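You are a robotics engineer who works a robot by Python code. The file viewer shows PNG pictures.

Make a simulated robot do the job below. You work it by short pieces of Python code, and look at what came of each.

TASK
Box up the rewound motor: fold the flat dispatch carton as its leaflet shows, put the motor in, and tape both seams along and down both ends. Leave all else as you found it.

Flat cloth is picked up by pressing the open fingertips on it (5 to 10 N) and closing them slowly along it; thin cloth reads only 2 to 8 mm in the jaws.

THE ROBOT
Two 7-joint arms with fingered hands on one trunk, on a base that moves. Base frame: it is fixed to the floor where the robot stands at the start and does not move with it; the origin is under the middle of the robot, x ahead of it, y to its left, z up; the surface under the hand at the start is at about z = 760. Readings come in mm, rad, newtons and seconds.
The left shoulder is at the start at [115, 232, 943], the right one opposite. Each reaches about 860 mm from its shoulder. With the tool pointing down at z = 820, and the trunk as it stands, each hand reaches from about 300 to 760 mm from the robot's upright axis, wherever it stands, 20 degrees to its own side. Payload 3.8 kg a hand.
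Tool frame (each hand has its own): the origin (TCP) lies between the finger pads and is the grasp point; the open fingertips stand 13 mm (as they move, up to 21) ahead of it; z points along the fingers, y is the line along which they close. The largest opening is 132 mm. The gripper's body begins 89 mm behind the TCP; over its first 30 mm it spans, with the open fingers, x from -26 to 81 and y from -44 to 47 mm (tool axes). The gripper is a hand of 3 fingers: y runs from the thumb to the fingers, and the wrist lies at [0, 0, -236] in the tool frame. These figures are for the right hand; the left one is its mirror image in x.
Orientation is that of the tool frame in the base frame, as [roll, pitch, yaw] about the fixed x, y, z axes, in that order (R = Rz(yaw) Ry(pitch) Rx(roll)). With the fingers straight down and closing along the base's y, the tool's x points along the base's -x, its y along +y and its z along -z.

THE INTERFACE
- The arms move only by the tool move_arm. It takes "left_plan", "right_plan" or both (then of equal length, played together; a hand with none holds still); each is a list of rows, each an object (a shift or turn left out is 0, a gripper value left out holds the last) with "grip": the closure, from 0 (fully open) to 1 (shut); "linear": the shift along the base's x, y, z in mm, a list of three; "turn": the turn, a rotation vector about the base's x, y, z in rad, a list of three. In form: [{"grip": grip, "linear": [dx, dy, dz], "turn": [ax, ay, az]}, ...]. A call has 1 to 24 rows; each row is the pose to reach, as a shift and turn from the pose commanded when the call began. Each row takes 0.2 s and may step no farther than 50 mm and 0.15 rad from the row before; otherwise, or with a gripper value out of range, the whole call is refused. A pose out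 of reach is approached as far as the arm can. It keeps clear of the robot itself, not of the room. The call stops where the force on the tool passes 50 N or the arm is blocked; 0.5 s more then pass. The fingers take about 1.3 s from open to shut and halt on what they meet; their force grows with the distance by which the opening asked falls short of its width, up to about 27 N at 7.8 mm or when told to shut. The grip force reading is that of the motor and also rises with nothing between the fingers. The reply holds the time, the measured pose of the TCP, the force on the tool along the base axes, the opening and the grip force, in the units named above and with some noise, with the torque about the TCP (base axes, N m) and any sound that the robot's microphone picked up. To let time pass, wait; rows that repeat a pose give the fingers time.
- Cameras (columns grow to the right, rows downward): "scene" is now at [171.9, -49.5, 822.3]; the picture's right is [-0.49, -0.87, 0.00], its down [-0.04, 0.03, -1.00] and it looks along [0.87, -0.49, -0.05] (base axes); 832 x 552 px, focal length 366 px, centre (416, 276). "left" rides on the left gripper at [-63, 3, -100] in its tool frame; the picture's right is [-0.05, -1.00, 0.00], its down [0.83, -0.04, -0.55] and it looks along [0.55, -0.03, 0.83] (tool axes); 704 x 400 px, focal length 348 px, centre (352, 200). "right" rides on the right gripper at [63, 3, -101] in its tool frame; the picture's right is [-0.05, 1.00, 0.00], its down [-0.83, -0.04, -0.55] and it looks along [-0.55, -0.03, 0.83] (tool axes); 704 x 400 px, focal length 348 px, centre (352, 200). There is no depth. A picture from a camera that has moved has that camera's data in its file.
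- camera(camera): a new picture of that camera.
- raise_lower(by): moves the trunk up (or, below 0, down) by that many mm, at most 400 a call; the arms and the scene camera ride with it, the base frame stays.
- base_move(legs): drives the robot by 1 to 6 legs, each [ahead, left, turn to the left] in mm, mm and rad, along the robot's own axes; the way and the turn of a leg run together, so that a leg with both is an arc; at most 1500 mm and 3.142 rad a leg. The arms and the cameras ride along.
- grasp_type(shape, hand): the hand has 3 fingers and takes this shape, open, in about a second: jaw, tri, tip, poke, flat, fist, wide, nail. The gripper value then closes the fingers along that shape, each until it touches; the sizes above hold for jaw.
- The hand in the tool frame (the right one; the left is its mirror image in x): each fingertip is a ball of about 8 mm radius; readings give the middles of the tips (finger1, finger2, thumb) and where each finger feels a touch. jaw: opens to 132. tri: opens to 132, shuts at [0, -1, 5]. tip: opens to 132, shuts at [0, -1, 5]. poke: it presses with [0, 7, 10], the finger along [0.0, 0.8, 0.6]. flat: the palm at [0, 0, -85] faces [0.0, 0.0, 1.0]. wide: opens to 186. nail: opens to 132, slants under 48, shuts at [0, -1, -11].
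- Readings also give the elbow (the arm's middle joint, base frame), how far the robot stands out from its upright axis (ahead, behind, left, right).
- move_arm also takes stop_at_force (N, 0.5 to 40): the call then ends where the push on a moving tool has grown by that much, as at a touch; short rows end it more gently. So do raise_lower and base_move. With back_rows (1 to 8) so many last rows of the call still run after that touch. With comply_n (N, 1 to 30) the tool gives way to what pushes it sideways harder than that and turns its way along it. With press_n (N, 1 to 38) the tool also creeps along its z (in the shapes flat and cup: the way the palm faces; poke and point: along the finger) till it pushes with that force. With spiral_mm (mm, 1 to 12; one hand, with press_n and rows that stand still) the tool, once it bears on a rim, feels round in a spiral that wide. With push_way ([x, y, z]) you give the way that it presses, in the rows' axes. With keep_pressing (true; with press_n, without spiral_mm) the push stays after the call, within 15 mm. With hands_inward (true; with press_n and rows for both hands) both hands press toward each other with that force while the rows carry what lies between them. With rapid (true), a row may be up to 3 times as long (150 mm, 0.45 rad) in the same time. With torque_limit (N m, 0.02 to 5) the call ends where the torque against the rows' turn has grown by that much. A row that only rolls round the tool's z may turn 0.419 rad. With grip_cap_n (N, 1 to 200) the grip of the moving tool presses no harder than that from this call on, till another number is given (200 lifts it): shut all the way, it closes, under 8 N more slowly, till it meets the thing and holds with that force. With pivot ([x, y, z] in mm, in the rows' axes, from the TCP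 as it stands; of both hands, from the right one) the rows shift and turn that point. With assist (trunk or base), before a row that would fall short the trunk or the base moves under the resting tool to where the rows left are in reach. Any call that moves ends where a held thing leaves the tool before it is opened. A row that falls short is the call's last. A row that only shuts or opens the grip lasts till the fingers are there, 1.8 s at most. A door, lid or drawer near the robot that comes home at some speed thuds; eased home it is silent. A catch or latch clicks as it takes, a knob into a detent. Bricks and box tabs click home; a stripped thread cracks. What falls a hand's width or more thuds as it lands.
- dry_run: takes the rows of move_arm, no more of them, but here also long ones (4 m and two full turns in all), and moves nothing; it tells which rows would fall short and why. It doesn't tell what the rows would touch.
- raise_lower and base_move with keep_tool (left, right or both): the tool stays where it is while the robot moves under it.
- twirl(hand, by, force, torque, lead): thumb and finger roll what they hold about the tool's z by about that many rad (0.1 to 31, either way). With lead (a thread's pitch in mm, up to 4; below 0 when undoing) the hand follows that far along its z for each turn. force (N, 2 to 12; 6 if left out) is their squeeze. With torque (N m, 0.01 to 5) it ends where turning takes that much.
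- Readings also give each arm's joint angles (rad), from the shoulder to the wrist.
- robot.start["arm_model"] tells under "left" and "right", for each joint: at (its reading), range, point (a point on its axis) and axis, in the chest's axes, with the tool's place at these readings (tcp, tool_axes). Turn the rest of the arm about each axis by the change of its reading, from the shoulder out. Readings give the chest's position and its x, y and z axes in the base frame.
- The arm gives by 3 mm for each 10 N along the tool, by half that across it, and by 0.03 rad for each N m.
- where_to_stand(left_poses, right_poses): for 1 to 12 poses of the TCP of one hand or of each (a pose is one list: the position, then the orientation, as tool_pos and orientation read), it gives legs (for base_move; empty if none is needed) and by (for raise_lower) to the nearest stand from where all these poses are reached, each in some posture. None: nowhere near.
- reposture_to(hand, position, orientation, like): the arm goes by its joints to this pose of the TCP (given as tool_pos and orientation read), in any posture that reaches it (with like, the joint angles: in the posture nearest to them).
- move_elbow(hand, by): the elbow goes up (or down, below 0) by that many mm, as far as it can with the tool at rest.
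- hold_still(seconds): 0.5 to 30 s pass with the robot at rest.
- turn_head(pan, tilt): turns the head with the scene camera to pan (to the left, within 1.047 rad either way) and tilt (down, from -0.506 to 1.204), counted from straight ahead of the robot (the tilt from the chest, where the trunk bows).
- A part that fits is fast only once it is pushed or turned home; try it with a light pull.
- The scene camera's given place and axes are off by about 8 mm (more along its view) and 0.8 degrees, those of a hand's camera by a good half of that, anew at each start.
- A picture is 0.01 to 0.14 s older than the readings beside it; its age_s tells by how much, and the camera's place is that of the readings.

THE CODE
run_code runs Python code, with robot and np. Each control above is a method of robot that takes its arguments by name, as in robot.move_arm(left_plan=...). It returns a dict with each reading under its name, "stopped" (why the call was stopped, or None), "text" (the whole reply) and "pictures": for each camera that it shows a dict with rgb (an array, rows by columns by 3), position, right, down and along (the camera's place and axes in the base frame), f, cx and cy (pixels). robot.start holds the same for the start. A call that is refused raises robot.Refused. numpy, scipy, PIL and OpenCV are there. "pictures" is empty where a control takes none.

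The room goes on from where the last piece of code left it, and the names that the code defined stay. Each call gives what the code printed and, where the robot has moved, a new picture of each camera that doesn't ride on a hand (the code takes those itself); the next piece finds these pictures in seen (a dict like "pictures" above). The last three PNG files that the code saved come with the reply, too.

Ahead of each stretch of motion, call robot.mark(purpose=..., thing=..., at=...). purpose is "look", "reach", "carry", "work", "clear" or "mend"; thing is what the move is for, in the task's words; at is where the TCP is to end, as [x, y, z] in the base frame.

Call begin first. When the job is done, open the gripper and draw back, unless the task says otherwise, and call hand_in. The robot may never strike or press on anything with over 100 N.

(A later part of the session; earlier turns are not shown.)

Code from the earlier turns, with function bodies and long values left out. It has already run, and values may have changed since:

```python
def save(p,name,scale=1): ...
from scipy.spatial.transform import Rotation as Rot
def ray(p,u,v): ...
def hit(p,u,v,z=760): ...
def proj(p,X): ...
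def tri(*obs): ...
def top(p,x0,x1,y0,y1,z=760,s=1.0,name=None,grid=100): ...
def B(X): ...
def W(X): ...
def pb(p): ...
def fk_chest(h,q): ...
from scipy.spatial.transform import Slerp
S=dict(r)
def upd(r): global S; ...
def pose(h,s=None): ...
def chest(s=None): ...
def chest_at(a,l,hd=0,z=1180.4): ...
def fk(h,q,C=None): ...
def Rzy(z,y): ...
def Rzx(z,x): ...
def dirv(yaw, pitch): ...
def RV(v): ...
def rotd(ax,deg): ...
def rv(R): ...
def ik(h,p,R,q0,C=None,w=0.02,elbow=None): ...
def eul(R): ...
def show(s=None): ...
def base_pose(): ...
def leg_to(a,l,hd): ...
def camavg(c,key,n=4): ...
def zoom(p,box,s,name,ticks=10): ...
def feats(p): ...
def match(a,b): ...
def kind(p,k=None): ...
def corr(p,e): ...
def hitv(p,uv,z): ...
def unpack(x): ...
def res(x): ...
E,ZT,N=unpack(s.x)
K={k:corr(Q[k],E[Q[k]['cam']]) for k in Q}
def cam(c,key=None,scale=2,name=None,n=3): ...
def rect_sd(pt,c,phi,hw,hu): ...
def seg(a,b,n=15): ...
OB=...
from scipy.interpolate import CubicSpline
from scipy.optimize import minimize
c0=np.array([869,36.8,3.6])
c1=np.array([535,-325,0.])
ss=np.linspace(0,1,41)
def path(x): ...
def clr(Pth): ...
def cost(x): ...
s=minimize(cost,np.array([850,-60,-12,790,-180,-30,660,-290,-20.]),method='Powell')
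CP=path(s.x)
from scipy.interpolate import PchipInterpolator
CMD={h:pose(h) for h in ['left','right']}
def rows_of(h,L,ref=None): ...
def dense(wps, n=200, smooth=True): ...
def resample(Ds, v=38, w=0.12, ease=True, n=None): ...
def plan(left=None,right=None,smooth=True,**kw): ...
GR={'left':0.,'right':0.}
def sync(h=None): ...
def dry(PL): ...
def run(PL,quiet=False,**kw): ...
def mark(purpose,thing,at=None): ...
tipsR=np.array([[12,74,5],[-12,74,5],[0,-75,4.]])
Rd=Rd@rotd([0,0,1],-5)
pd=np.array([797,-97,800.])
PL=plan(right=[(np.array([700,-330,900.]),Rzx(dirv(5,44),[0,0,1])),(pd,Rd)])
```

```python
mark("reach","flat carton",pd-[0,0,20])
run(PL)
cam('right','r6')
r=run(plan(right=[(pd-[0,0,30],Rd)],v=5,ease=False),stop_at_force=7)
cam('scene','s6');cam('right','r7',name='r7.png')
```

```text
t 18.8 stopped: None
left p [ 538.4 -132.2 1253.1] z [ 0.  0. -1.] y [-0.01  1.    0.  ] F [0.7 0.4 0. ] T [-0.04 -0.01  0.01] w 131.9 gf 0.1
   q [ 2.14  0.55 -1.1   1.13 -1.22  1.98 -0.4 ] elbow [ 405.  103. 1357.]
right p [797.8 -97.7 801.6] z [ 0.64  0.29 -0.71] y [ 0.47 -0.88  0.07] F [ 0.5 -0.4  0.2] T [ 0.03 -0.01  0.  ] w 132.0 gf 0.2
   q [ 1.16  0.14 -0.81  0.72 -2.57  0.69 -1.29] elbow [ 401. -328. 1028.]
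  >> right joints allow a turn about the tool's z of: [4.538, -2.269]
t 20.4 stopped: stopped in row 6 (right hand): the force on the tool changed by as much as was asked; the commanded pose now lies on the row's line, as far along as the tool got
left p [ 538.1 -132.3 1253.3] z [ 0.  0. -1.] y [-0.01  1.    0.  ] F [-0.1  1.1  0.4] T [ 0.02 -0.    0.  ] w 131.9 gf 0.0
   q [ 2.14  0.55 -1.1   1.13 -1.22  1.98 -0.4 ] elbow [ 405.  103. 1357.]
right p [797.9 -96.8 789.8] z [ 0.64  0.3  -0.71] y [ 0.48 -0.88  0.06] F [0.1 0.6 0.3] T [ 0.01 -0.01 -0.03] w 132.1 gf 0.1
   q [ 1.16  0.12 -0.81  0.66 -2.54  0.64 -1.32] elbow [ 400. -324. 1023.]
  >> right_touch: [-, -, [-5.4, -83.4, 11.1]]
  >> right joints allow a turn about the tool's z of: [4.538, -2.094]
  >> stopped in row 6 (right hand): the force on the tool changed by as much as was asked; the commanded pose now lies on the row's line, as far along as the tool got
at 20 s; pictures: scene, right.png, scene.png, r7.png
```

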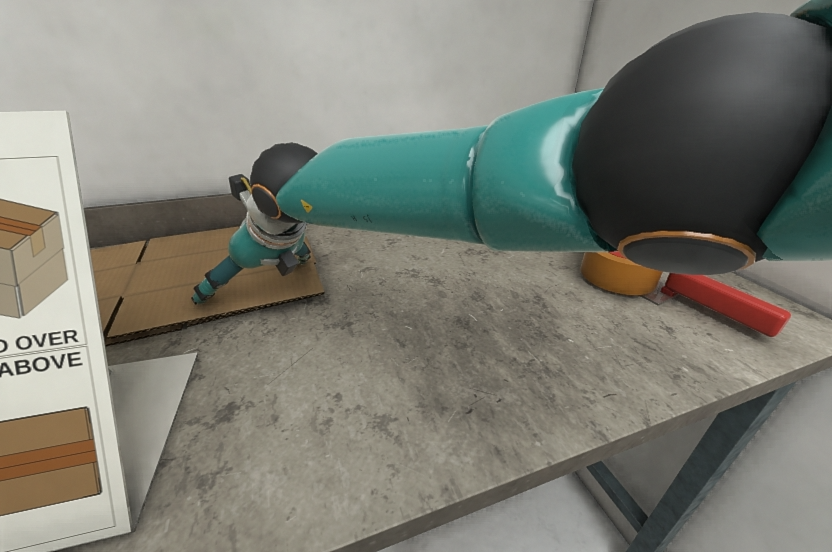

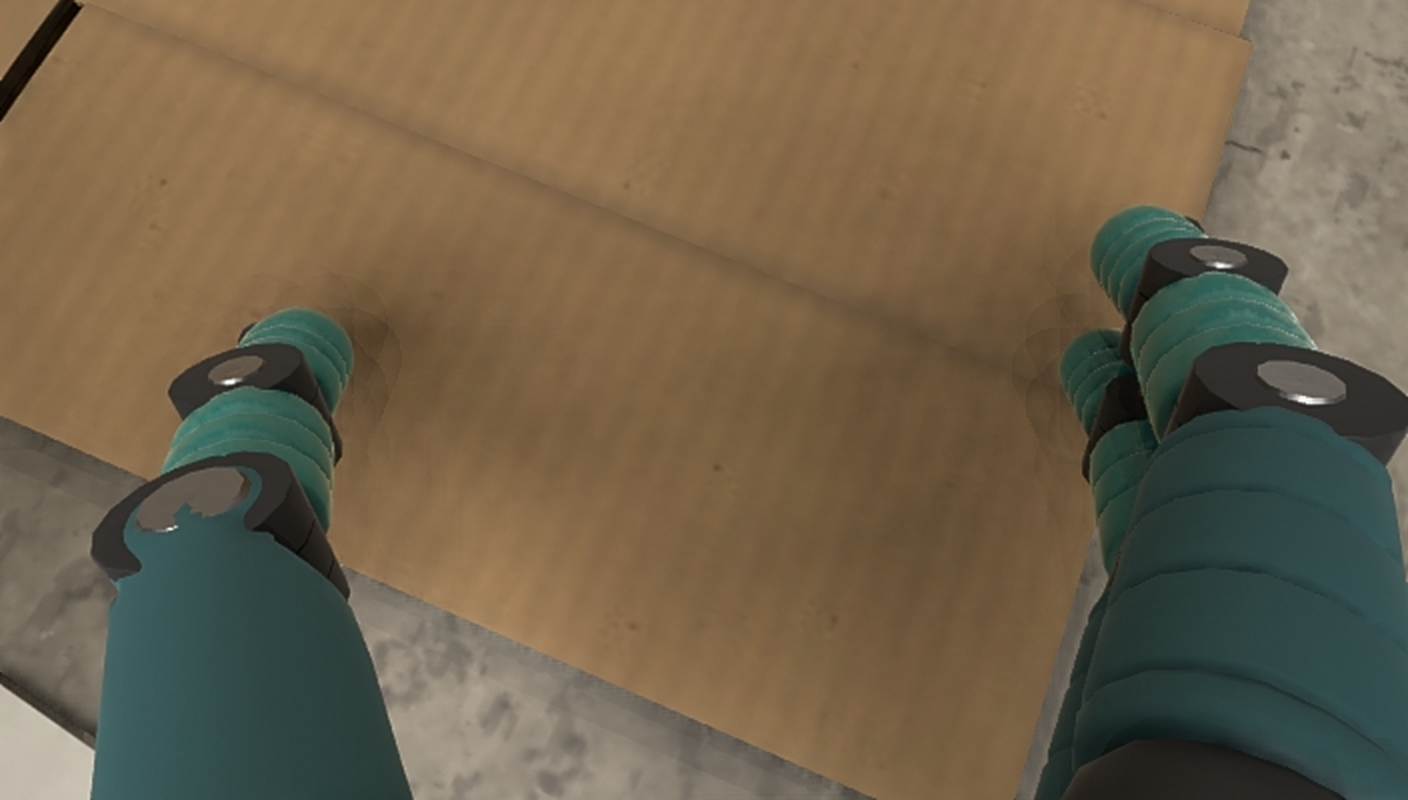

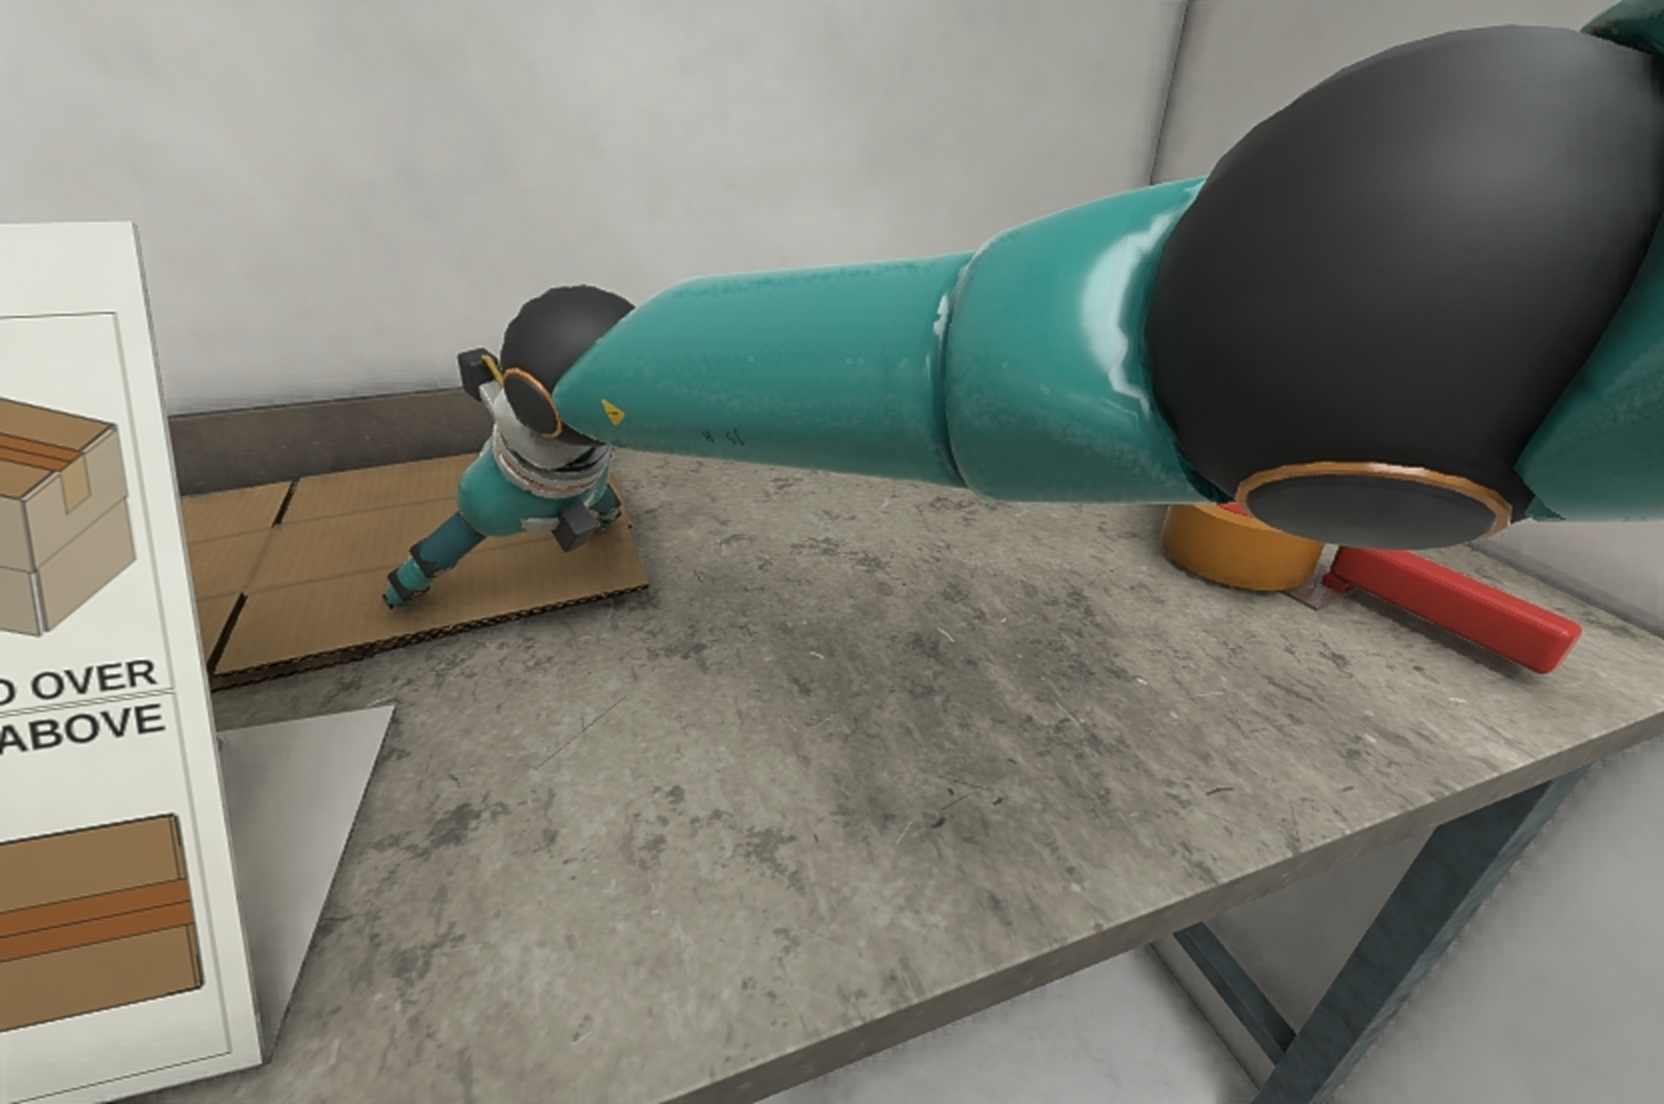

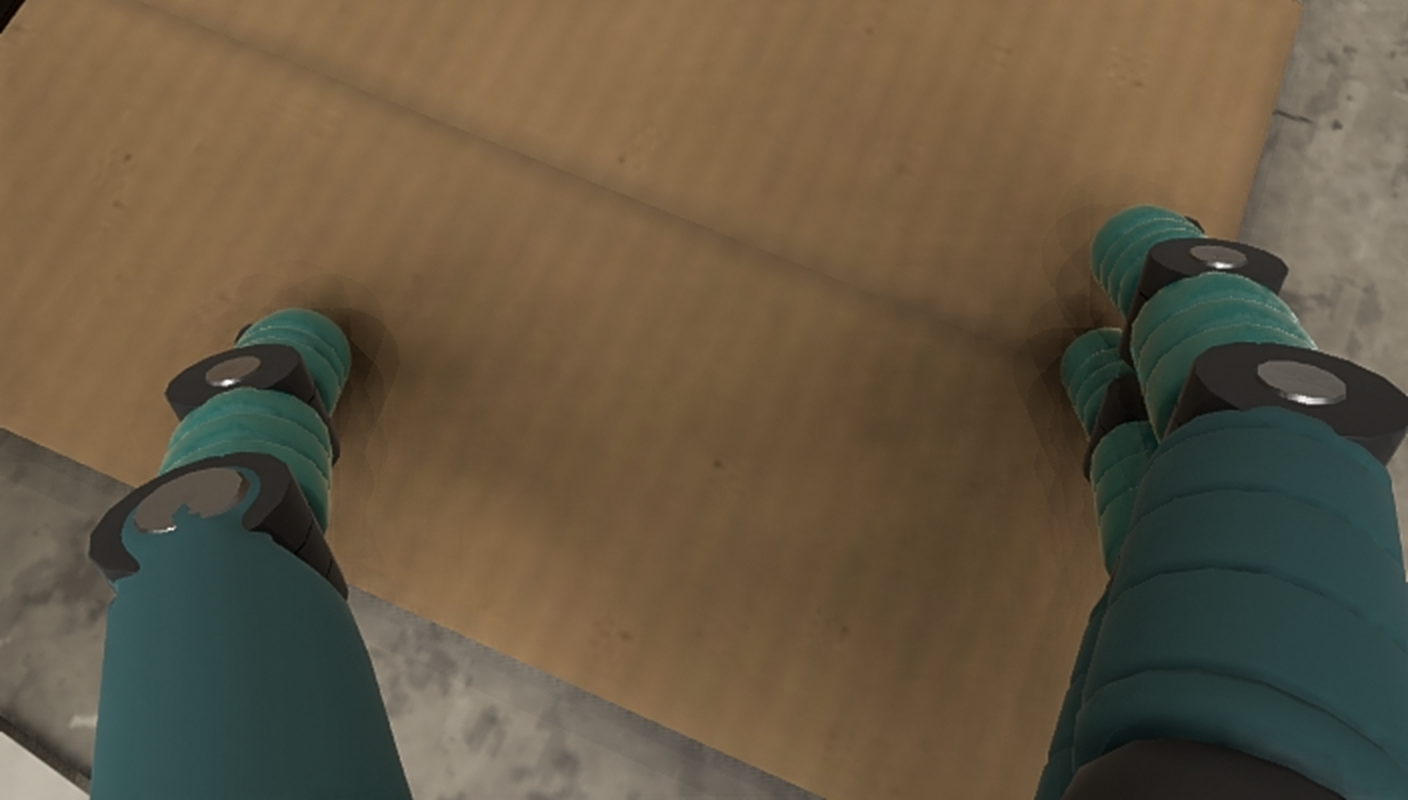

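```python
way=np.array([[869,36.8,3.6],[850,0,-5],[824,-95,-14],[795,-205,-20],[755,-298,-20],[690,-320,-10],[610,-320,-2],[535,-325,0]])
tt=np.r_[0,np.cumsum(np.linalg.norm(np.diff(way,axis=0)*[1,1,3],axis=1))];tt/=tt[-1]
CP=PchipInterpolator(tt,way)(np.linspace(0,1,200));print(clr(CP)[::10].round(0))
p0,R0=CMD['right']
def carry(c,cA,p0,R0):
    Rz=rotd([0,0,1],c[2]-cA[2]);p=Rz@(p0-[cA[0],cA[1],0])+[c[0],c[1],0];return p,Rz@R0,None
D=[carry(c,CP[0],p0,R0) for c in CP]
print([D[i][0].round(0) for i in (0,50,100,150,199)])
pl=resample({'right':D[:95]},v=22,w=0.08)
pl['right']=[(p0,R0,None)]*4+pl['right']
print(len(pl['right']));dry(pl)
mark("carry","flat carton",D[94][0])
r=run(pl,press_n=8,push_way=[0,0,-1],keep_pressing=True)
cam('scene','s7');cam('right','r8')
```

```text
[15. 28. 27. 22. 20. 20. 21. 25. 29. 32. 33. 33. 27. 19. 38. 32. 30. 29. 29. 28.]
[array([798., -97., 790.]), array([ 716., -201.,  790.]), array([ 665., -336.,  790.]), array([ 582., -435.,  790.]), array([ 456., -454.,  790.])]
18
DRY 18 rows: every row is in reach
right fingertips at the last pose, as now bent (base frame): [[505.0, -609.0, 798.0], [489.0, -605.0, 781.0], [537.0, -463.0, 781.0]]
t 24.6 stopped: None
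left p [ 538.  -131.8 1253. ] z [ 0.  0. -1.] y [-0.01  1.    0.  ] F [-0.6  0.3  0. ] T [-0.01  0.01 -0.01] w 131.9 gf 0.0
   q [ 2.13  0.55 -1.1   1.13 -1.22  1.98 -0.4 ] elbow [ 405.  103. 1357.]
right p [ 671.5 -314.7  774.2] z [ 0.71  0.03 -0.7 ] y [ 0.09 -0.99  0.05] F [1.  2.1 8.7] T [ 0.32 -0.01 -0.01] w 132.0 gf 0.1
   q [ 1.02  0.86 -1.36  1.69 -2.87  0.96 -0.15] elbow [ 357. -552. 1060.]
  >> right_still pressing with: 8
  >> right_touch: [-, [-16.8, 79.2, 11.5], [-4.5, -84.0, 10.0]]
  >> right joints allow a turn about the tool's z of: [3.142, -3.142]
at 25 s; pictures: scene, scene.png, right.png
```

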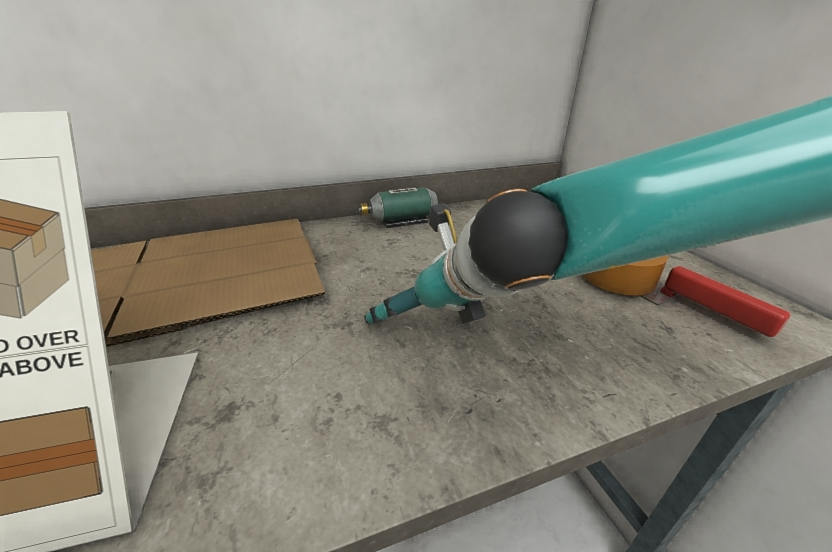

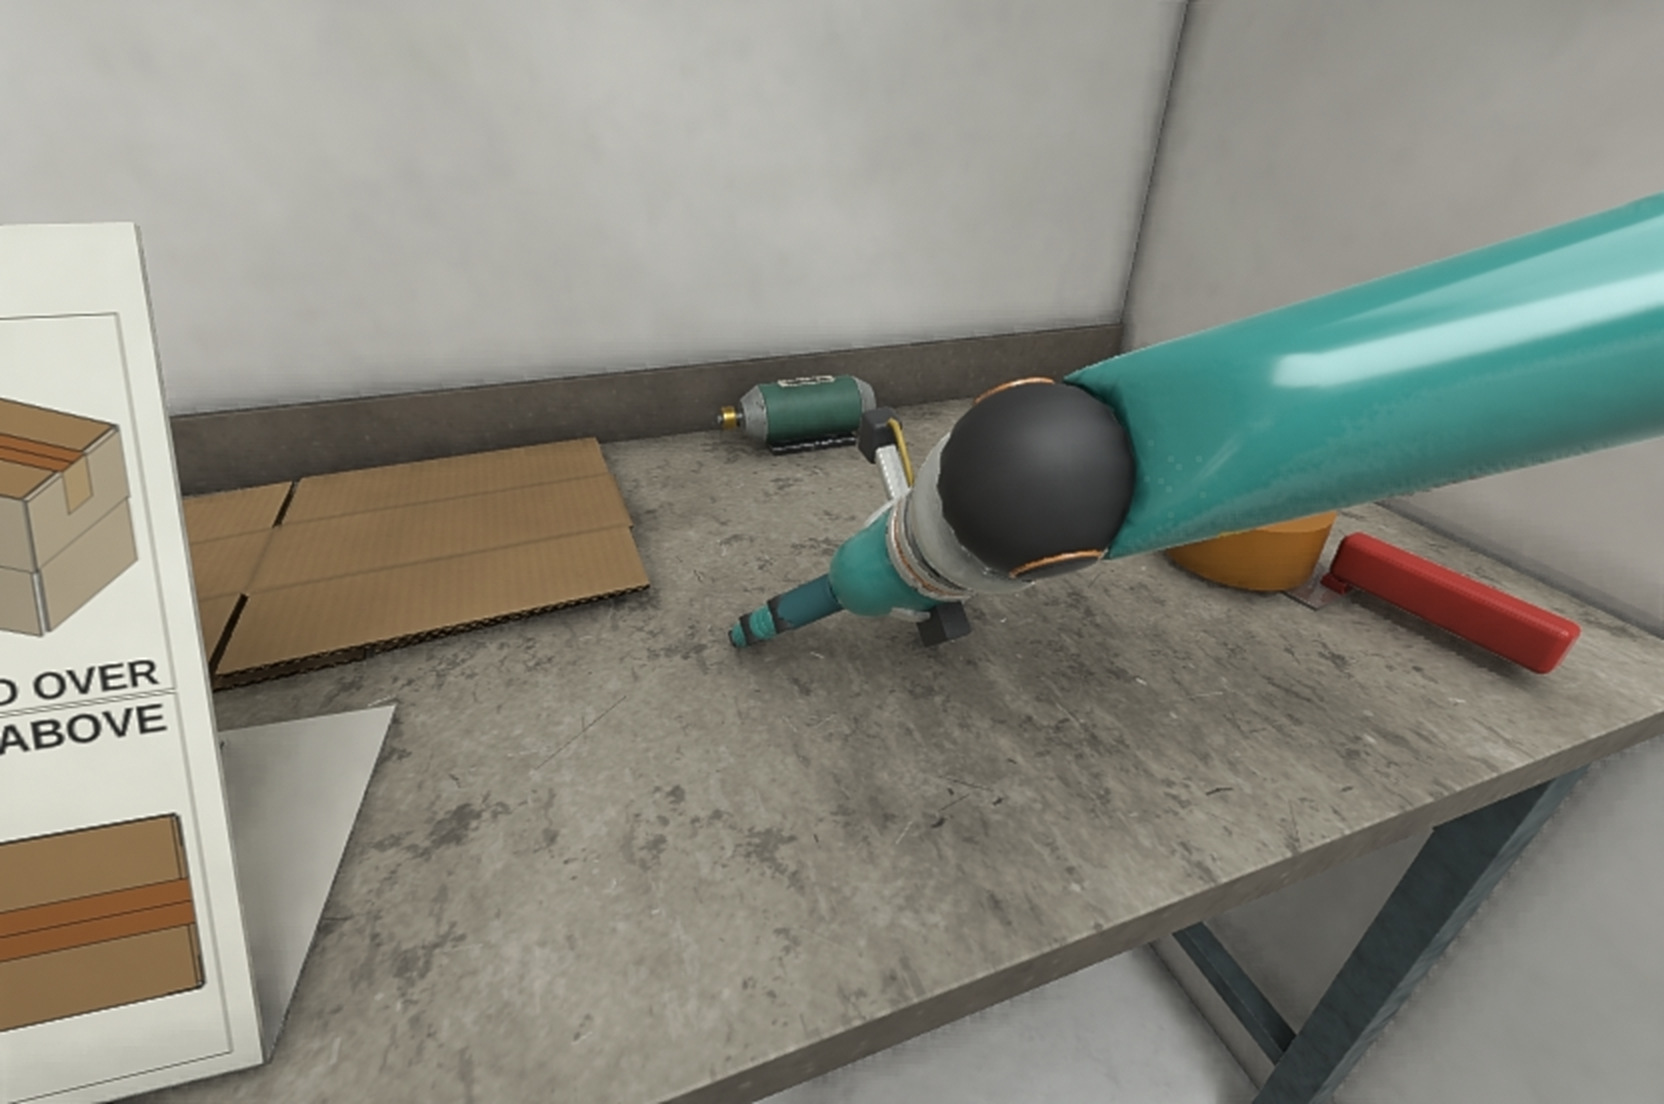

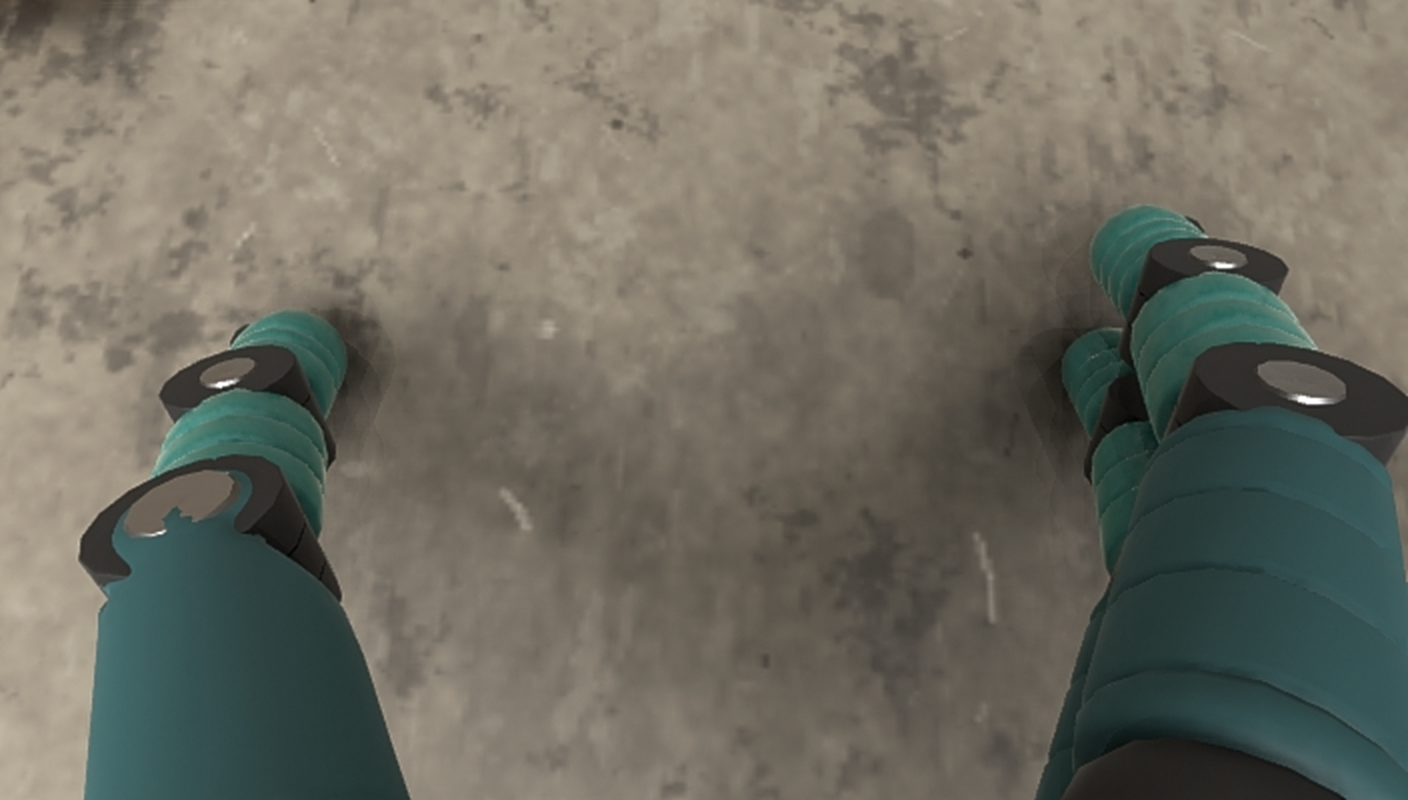

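```python
zoom(K['r8'],(70,140,190,240),10,'z1.png')
zoom(K['s5'],(590,60,700,150),10,'z2.png')
zoom(K['scene'],(670,0,832,110),8,'z3.png')
print(S['right_fingertips'])
```

```text
[[12.3, 74.0, 4.8], [-11.4, 74.2, 4.6], [0.6, -76.3, 4.0]]
at 25 s; pictures: z1.png, z2.png, z3.png
```

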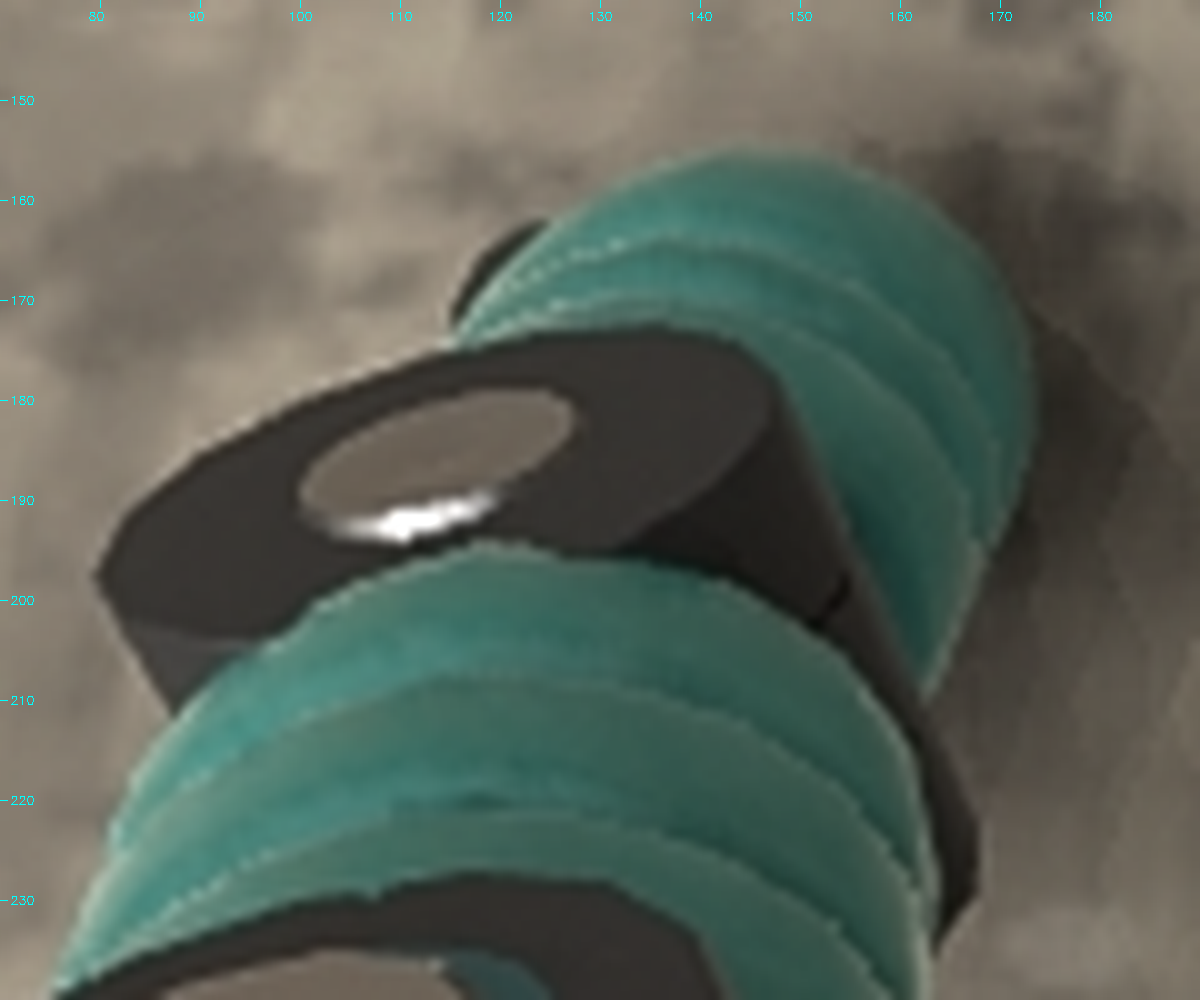

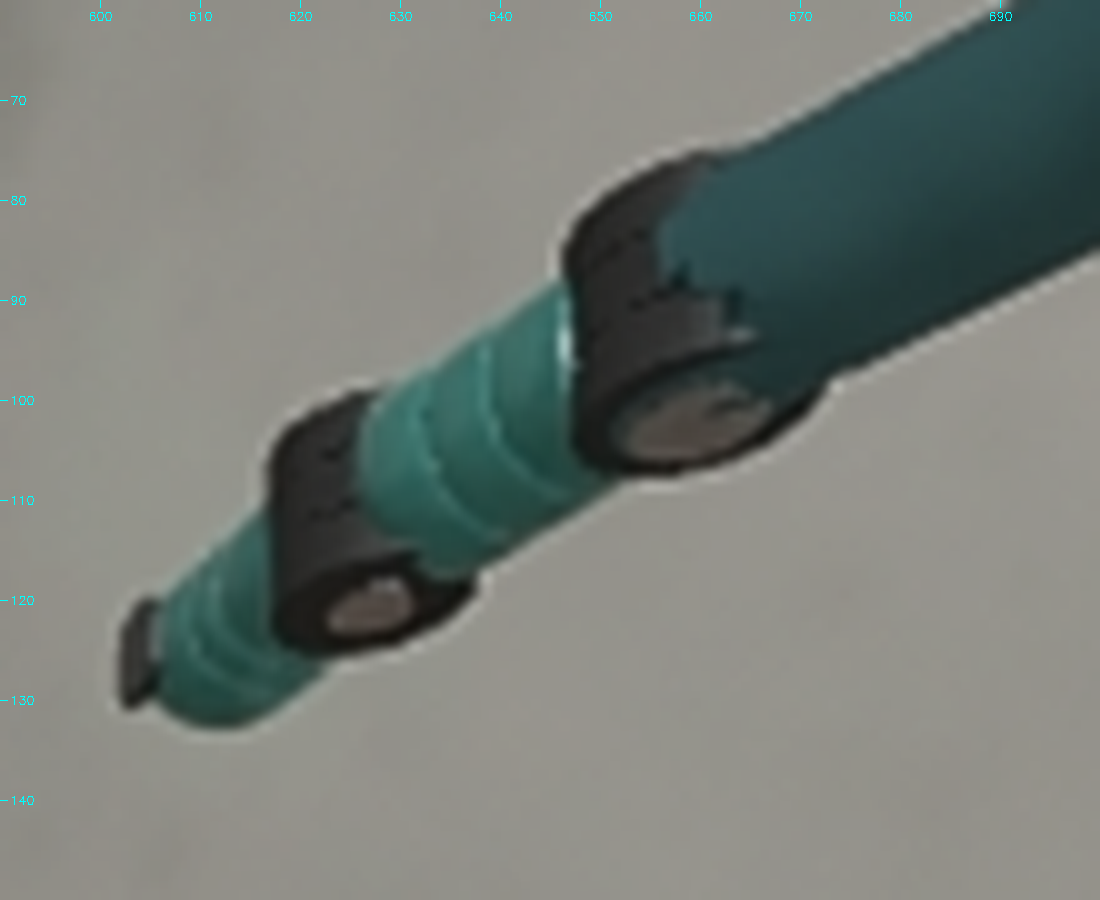

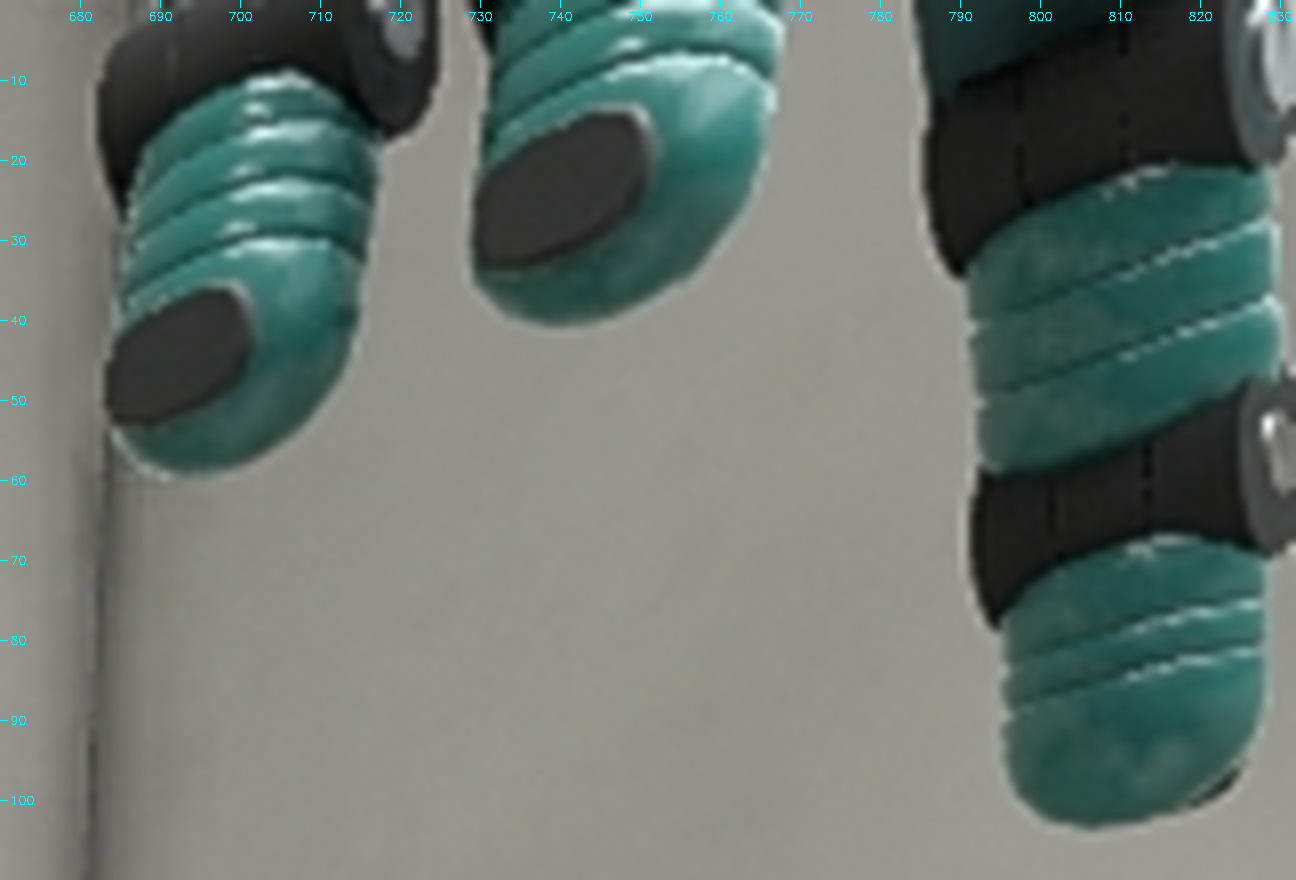

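```python
mark("mend","flat carton",[795,-70,775])
r=upd(robot.grasp_type(shape='wide',hand='right'));show();sync('right')
tipsR=np.array(S['right_fingertips']);print(tipsR)
Rd=Rzx(dirv(22,42),[0,0,1])
al=np.arange(-8,8,.25);dz=[((Rd@rotd([0,0,1],a))@tipsR.T)[2] for a in al]
a=al[np.argmin([abs(d[1]-d[2]) for d in dz])];Rd=Rd@rotd([0,0,1],a)
mid=(tipsR[1]+tipsR[2])/2
pd=np.array([792,-68,790.])-Rd@mid
print(a,pd,pd+tipsR@Rd.T,pd-236*Rd[:,2])
PL=plan(right=[(np.array([700,-250,815.]),Rzx(dirv(10,43),[0,0,1])),(np.array([780,-110,810.]),Rd),(pd,Rd)])
dry(PL);dry({'right':[(pd-[0,0,18],Rd)]})
```

```text
t 25.4 stopped: None
left p [ 536.2 -133.1 1253.7] z [ 0.01  0.   -1.  ] y [-0.01  1.    0.  ] F [ 0.7 -0.2 -0.3] T [0.02 0.02 0.  ] w 131.9 gf 0.2
   q [ 2.14  0.55 -1.1   1.13 -1.22  1.98 -0.4 ] elbow [ 406.  104. 1360.]
right p [ 670.3 -317.5  771. ] z [ 0.7   0.02 -0.71] y [ 0.09 -0.99  0.06] F [-0.1  0.8 -0.5] T [ 0.03 -0.02 -0.01] w 185.6 gf 0.1
   q [ 1.17  0.88 -1.58  1.69 -2.86  0.93  0.02] elbow [ 381. -544. 1095.]
[[  12.1  100.8  -11.4]
 [ -12.   100.7  -12.1]
 [  -0.4 -102.5  -14.7]]
-4.0 [805.283 -63.135 785.677] [[ 846.632 -153.97   807.5  ]
 [ 831.822 -161.659  790.097]
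 [ 752.178   25.659  789.903]] [ 642.672 -128.834  943.591]
DRY 10 rows: every row is in reach
right fingertips at the last pose, as now bent (base frame): [[737.0, -445.0, 807.0], [721.0, -446.0, 789.0], [713.0, -243.0, 790.0]]
DRY 1 rows: right hand would fall short: row 1 (row 1: the arm is stretched; short by 10.0 mm and 0.017 rad; the last pose is in reach with the trunk moved by -50.0 mm; with assist the robot looks for a place from which the rows are in reach)
right fingertips at the last pose, as now bent (base frame): [[737.0, -445.0, 789.0], [721.0, -446.0, 771.0], [713.0, -243.0, 772.0]]
at 25 s; pictures: scene
```

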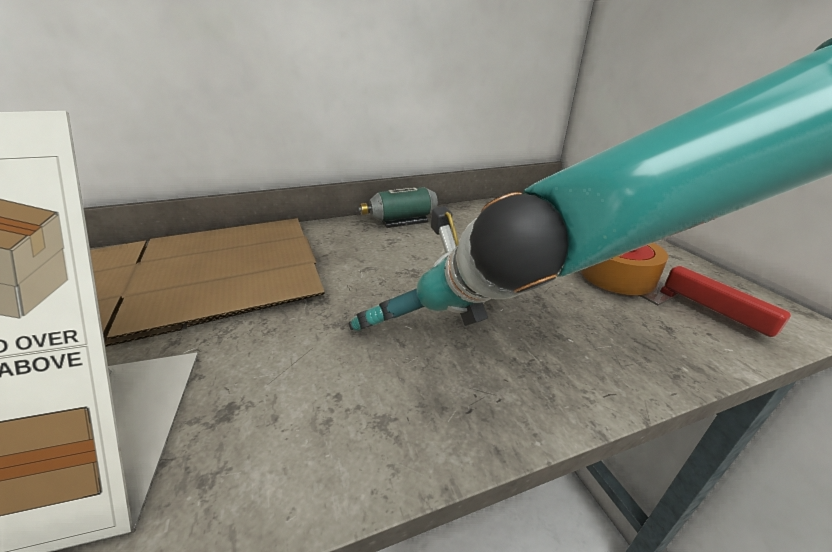

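```python
def press_pose(mid_xy,yaw,pit,z):
    Rd=Rzx(dirv(yaw,pit),[0,0,1])
    al=np.arange(-8,8,.25);dz=[((Rd@rotd([0,0,1],a))@tipsR.T)[2] for a in al]
    a=al[np.argmin([abs(d[1]-d[2]) for d in dz])];Rd=Rd@rotd([0,0,1],a)
    return np.array([*mid_xy,z])-Rd@mid,Rd
for xy,yaw,pit in [((785,-75),25,40),((785,-75),25,35),((780,-78),20,42),((780,-78),22,36)]:
    pd,Rd=press_pose(xy,yaw,pit,770);print((pd+tipsR@Rd.T)[1:].round(0).tolist(),np.linalg.norm(pd-236*Rd[:,2]-fk('right',S['right_joint angles'])[2][1]));dry({'right':[(pd,Rd)]})
```

```text
[[830.0, -166.0, 770.0], [740.0, 16.0, 770.0]] 618.7326552133319
DRY 1 rows: every row is in reach
right fingertips at the last pose, as now bent (base frame): [[732.0, -448.0, 788.0], [717.0, -450.0, 769.0], [698.0, -247.0, 770.0]]
[[829.0, -167.0, 770.0], [741.0, 17.0, 770.0]] 614.6026189130962
DRY 1 rows: right hand would fall short: row 1 (row 1: joint 5 at its end (1 is at the shoulder); short by 255.0 mm and 0.401 rad; another posture of the arm reaches the last pose; with assist the robot looks for a place from which the rows are in reach)
right fingertips at the last pose, as now bent (base frame): [[730.0, -448.0, 789.0], [717.0, -450.0, 769.0], [698.0, -247.0, 770.0]]
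[[817.0, -173.0, 770.0], [743.0, 17.0, 770.0]] 616.1326149379097
DRY 1 rows: every row is in reach
right fingertips at the last pose, as now bent (base frame): [[718.0, -451.0, 787.0], [702.0, -451.0, 769.0], [701.0, -248.0, 770.0]]
[[820.0, -172.0, 770.0], [740.0, 16.0, 770.0]] 610.1640939891429
DRY 1 rows: every row is in reach
right fingertips at the last pose, as now bent (base frame): [[720.0, -450.0, 789.0], [706.0, -451.0, 769.0], [698.0, -248.0, 770.0]]
at 25 s; pictures: scene
```

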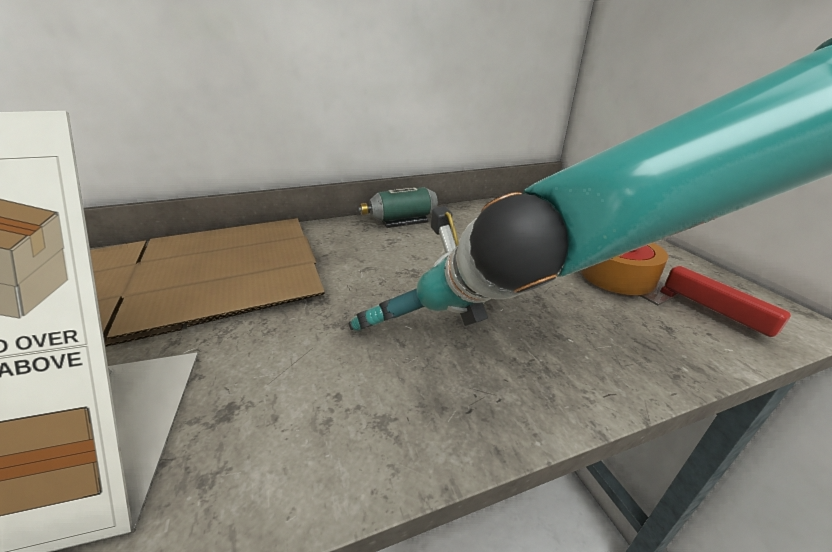

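```python
pd,Rd=press_pose((781,-75),22,41,784)
PL=plan(right=[(np.array([700,-250,815.]),Rzx(dirv(14,43),[0,0,1])),(np.array([778,-110,808.]),Rd),(pd,Rd)])
d=dry(PL)
if 'short' not in d['text']:
    mark("mend","flat carton",pd)
    run(PL)
    p0,R0=CMD['right']
    D=[carry(c,CP[0],p0,R0) for c in CP]
    pl=resample({'right':D[:25]},v=15,w=0.06)
    pl['right']=[(p0-[0,0,4],R0,None)]*4+[(e[0]-[0,0,4],e[1],None) for e in pl['right']]
    mark("carry","flat carton",D[24][0])
    r=run(pl,press_n=7,push_way=[0,0,-1],keep_pressing=True)
    cam('scene','s7');cam('right','r8')
```

```text
DRY 10 rows: every row is in reach
right fingertips at the last pose, as now bent (base frame): [[724.0, -448.0, 801.0], [708.0, -449.0, 783.0], [700.0, -246.0, 783.0]]
t 28.1 stopped: None
left p [ 536.5 -133.1 1253.3] z [ 0.  0. -1.] y [-0.01  1.    0.  ] F [-0.2 -0.2  0.1] T [-0.04  0.01  0.02] w 131.9 gf 0.1
   q [ 2.14  0.55 -1.1   1.13 -1.22  1.98 -0.4 ] elbow [ 407.  103. 1360.]
right p [794.8 -70.8 779.1] z [ 0.7   0.28 -0.65] y [ 0.41 -0.91  0.06] F [-0.3 -0.1 -0.3] T [-0.01  0.01  0.01] w 185.1 gf 0.1
   q [ 1.4   0.12 -1.69  0.6  -2.34  0.39 -0.55] elbow [ 421. -301. 1072.]
  >> right joints allow a turn about the tool's z of: [4.189, -3.142]
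t 30.6 stopped: None
left p [ 536.7 -132.6 1253.5] z [ 0.  0. -1.] y [-0.01  1.    0.  ] F [ 0.5  0.2 -0.8] T [0.01 0.   0.01] w 131.9 gf 0.0
   q [ 2.14  0.55 -1.1   1.13 -1.22  1.98 -0.4 ] elbow [ 407.  103. 1360.]
right p [ 749.9 -110.4  768.8] z [ 0.75  0.14 -0.65] y [ 0.23 -0.97  0.05] F [ 0.3  0.3 -0.2] T [ 0.05 -0.01 -0.01] w 184.6 gf 0.1
   q [ 1.33  0.3  -1.62  1.04 -2.76  0.76 -0.07] elbow [ 423. -359. 1069.]
  >> right_still pressing with: 7
  >> right joints allow a turn about the tool's z of: [3.316, -3.665]
at 31 s; pictures: scene, scene.png, right.png
```

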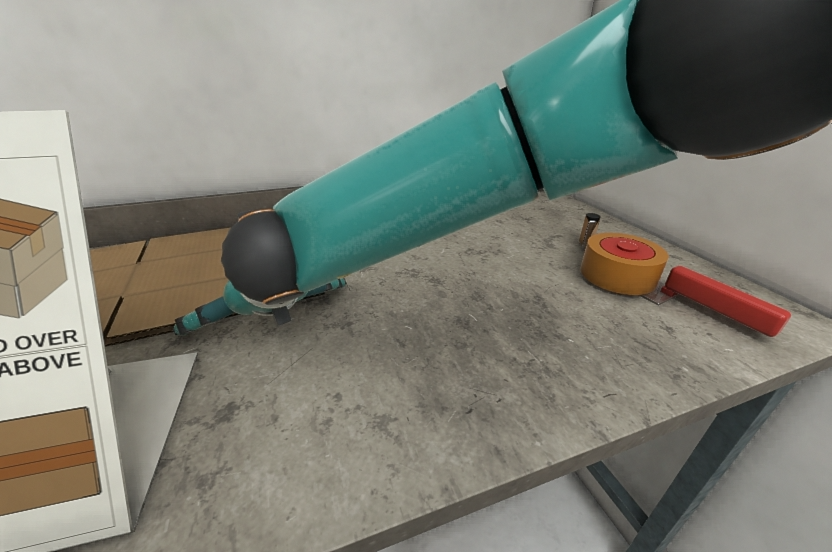

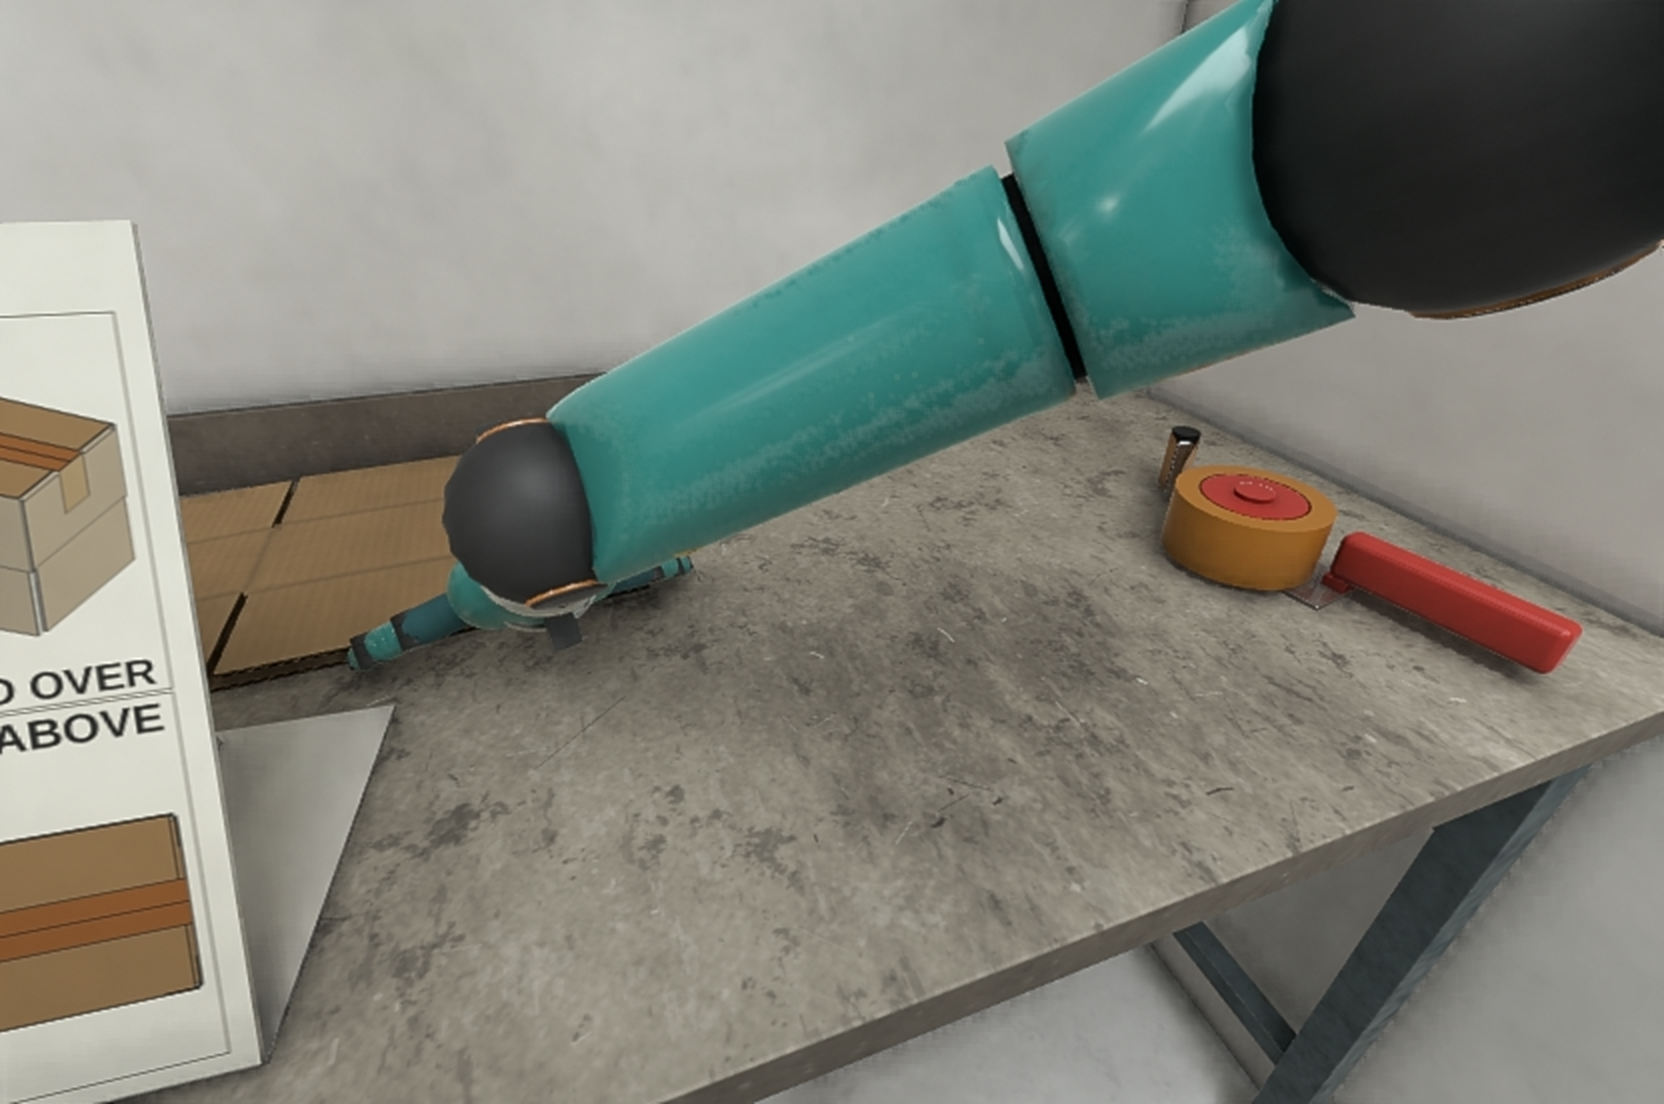

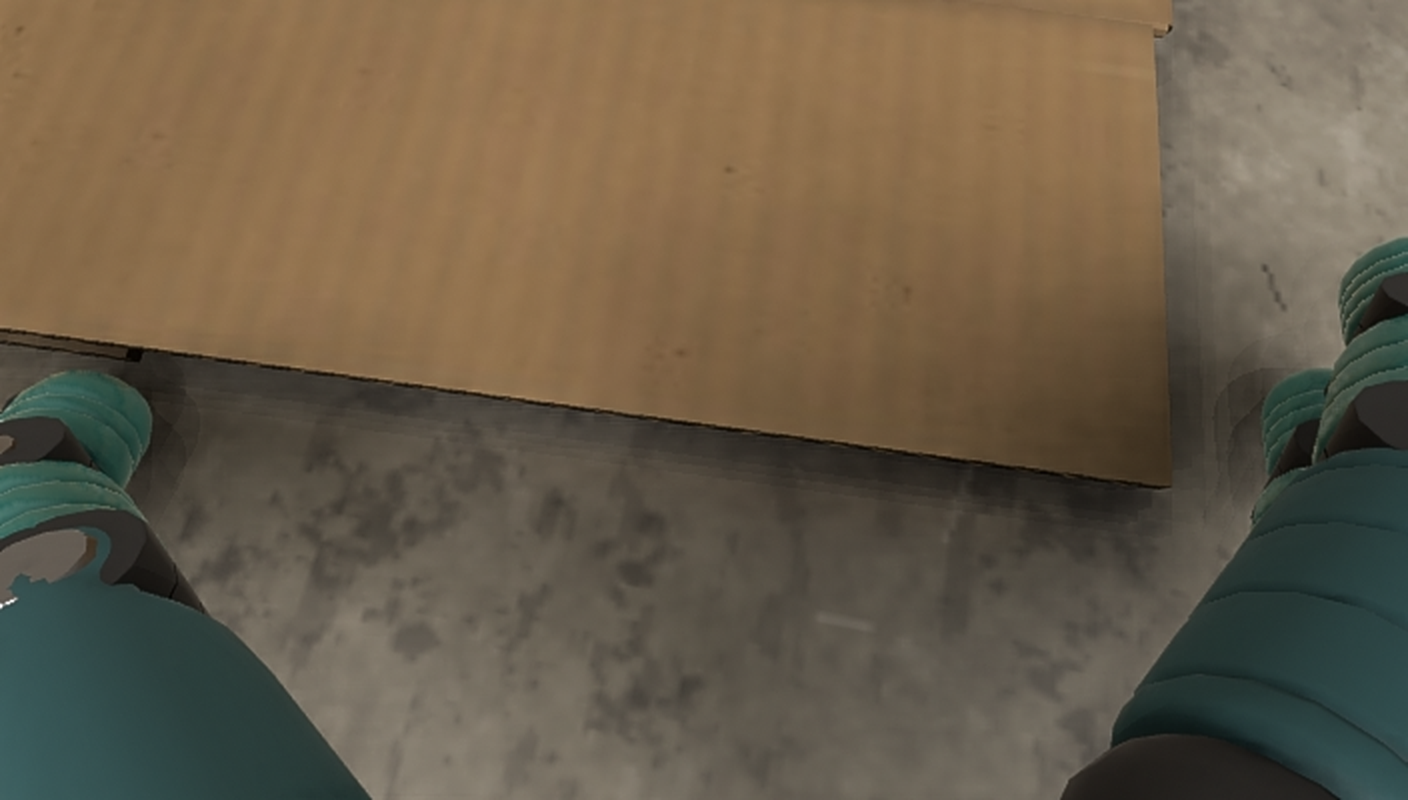

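```python
r=robot.camera(camera='scene');print(r.keys());print(r['text'][:1500])
a=K['s5']['rgb'].astype(int);b=K['s7']['rgb'].astype(int)
zoom(K['s7'],(80,205,360,355),5,'z1.png')
top(K['r8'],700,860,-230,30,z=774,s=5,name='z2.png',grid=20)
```

```text
dict_keys(['stopped', 'text', 'taken', 'pictures'])
taken
at 31 s; pictures: z1.png, z2.png
```

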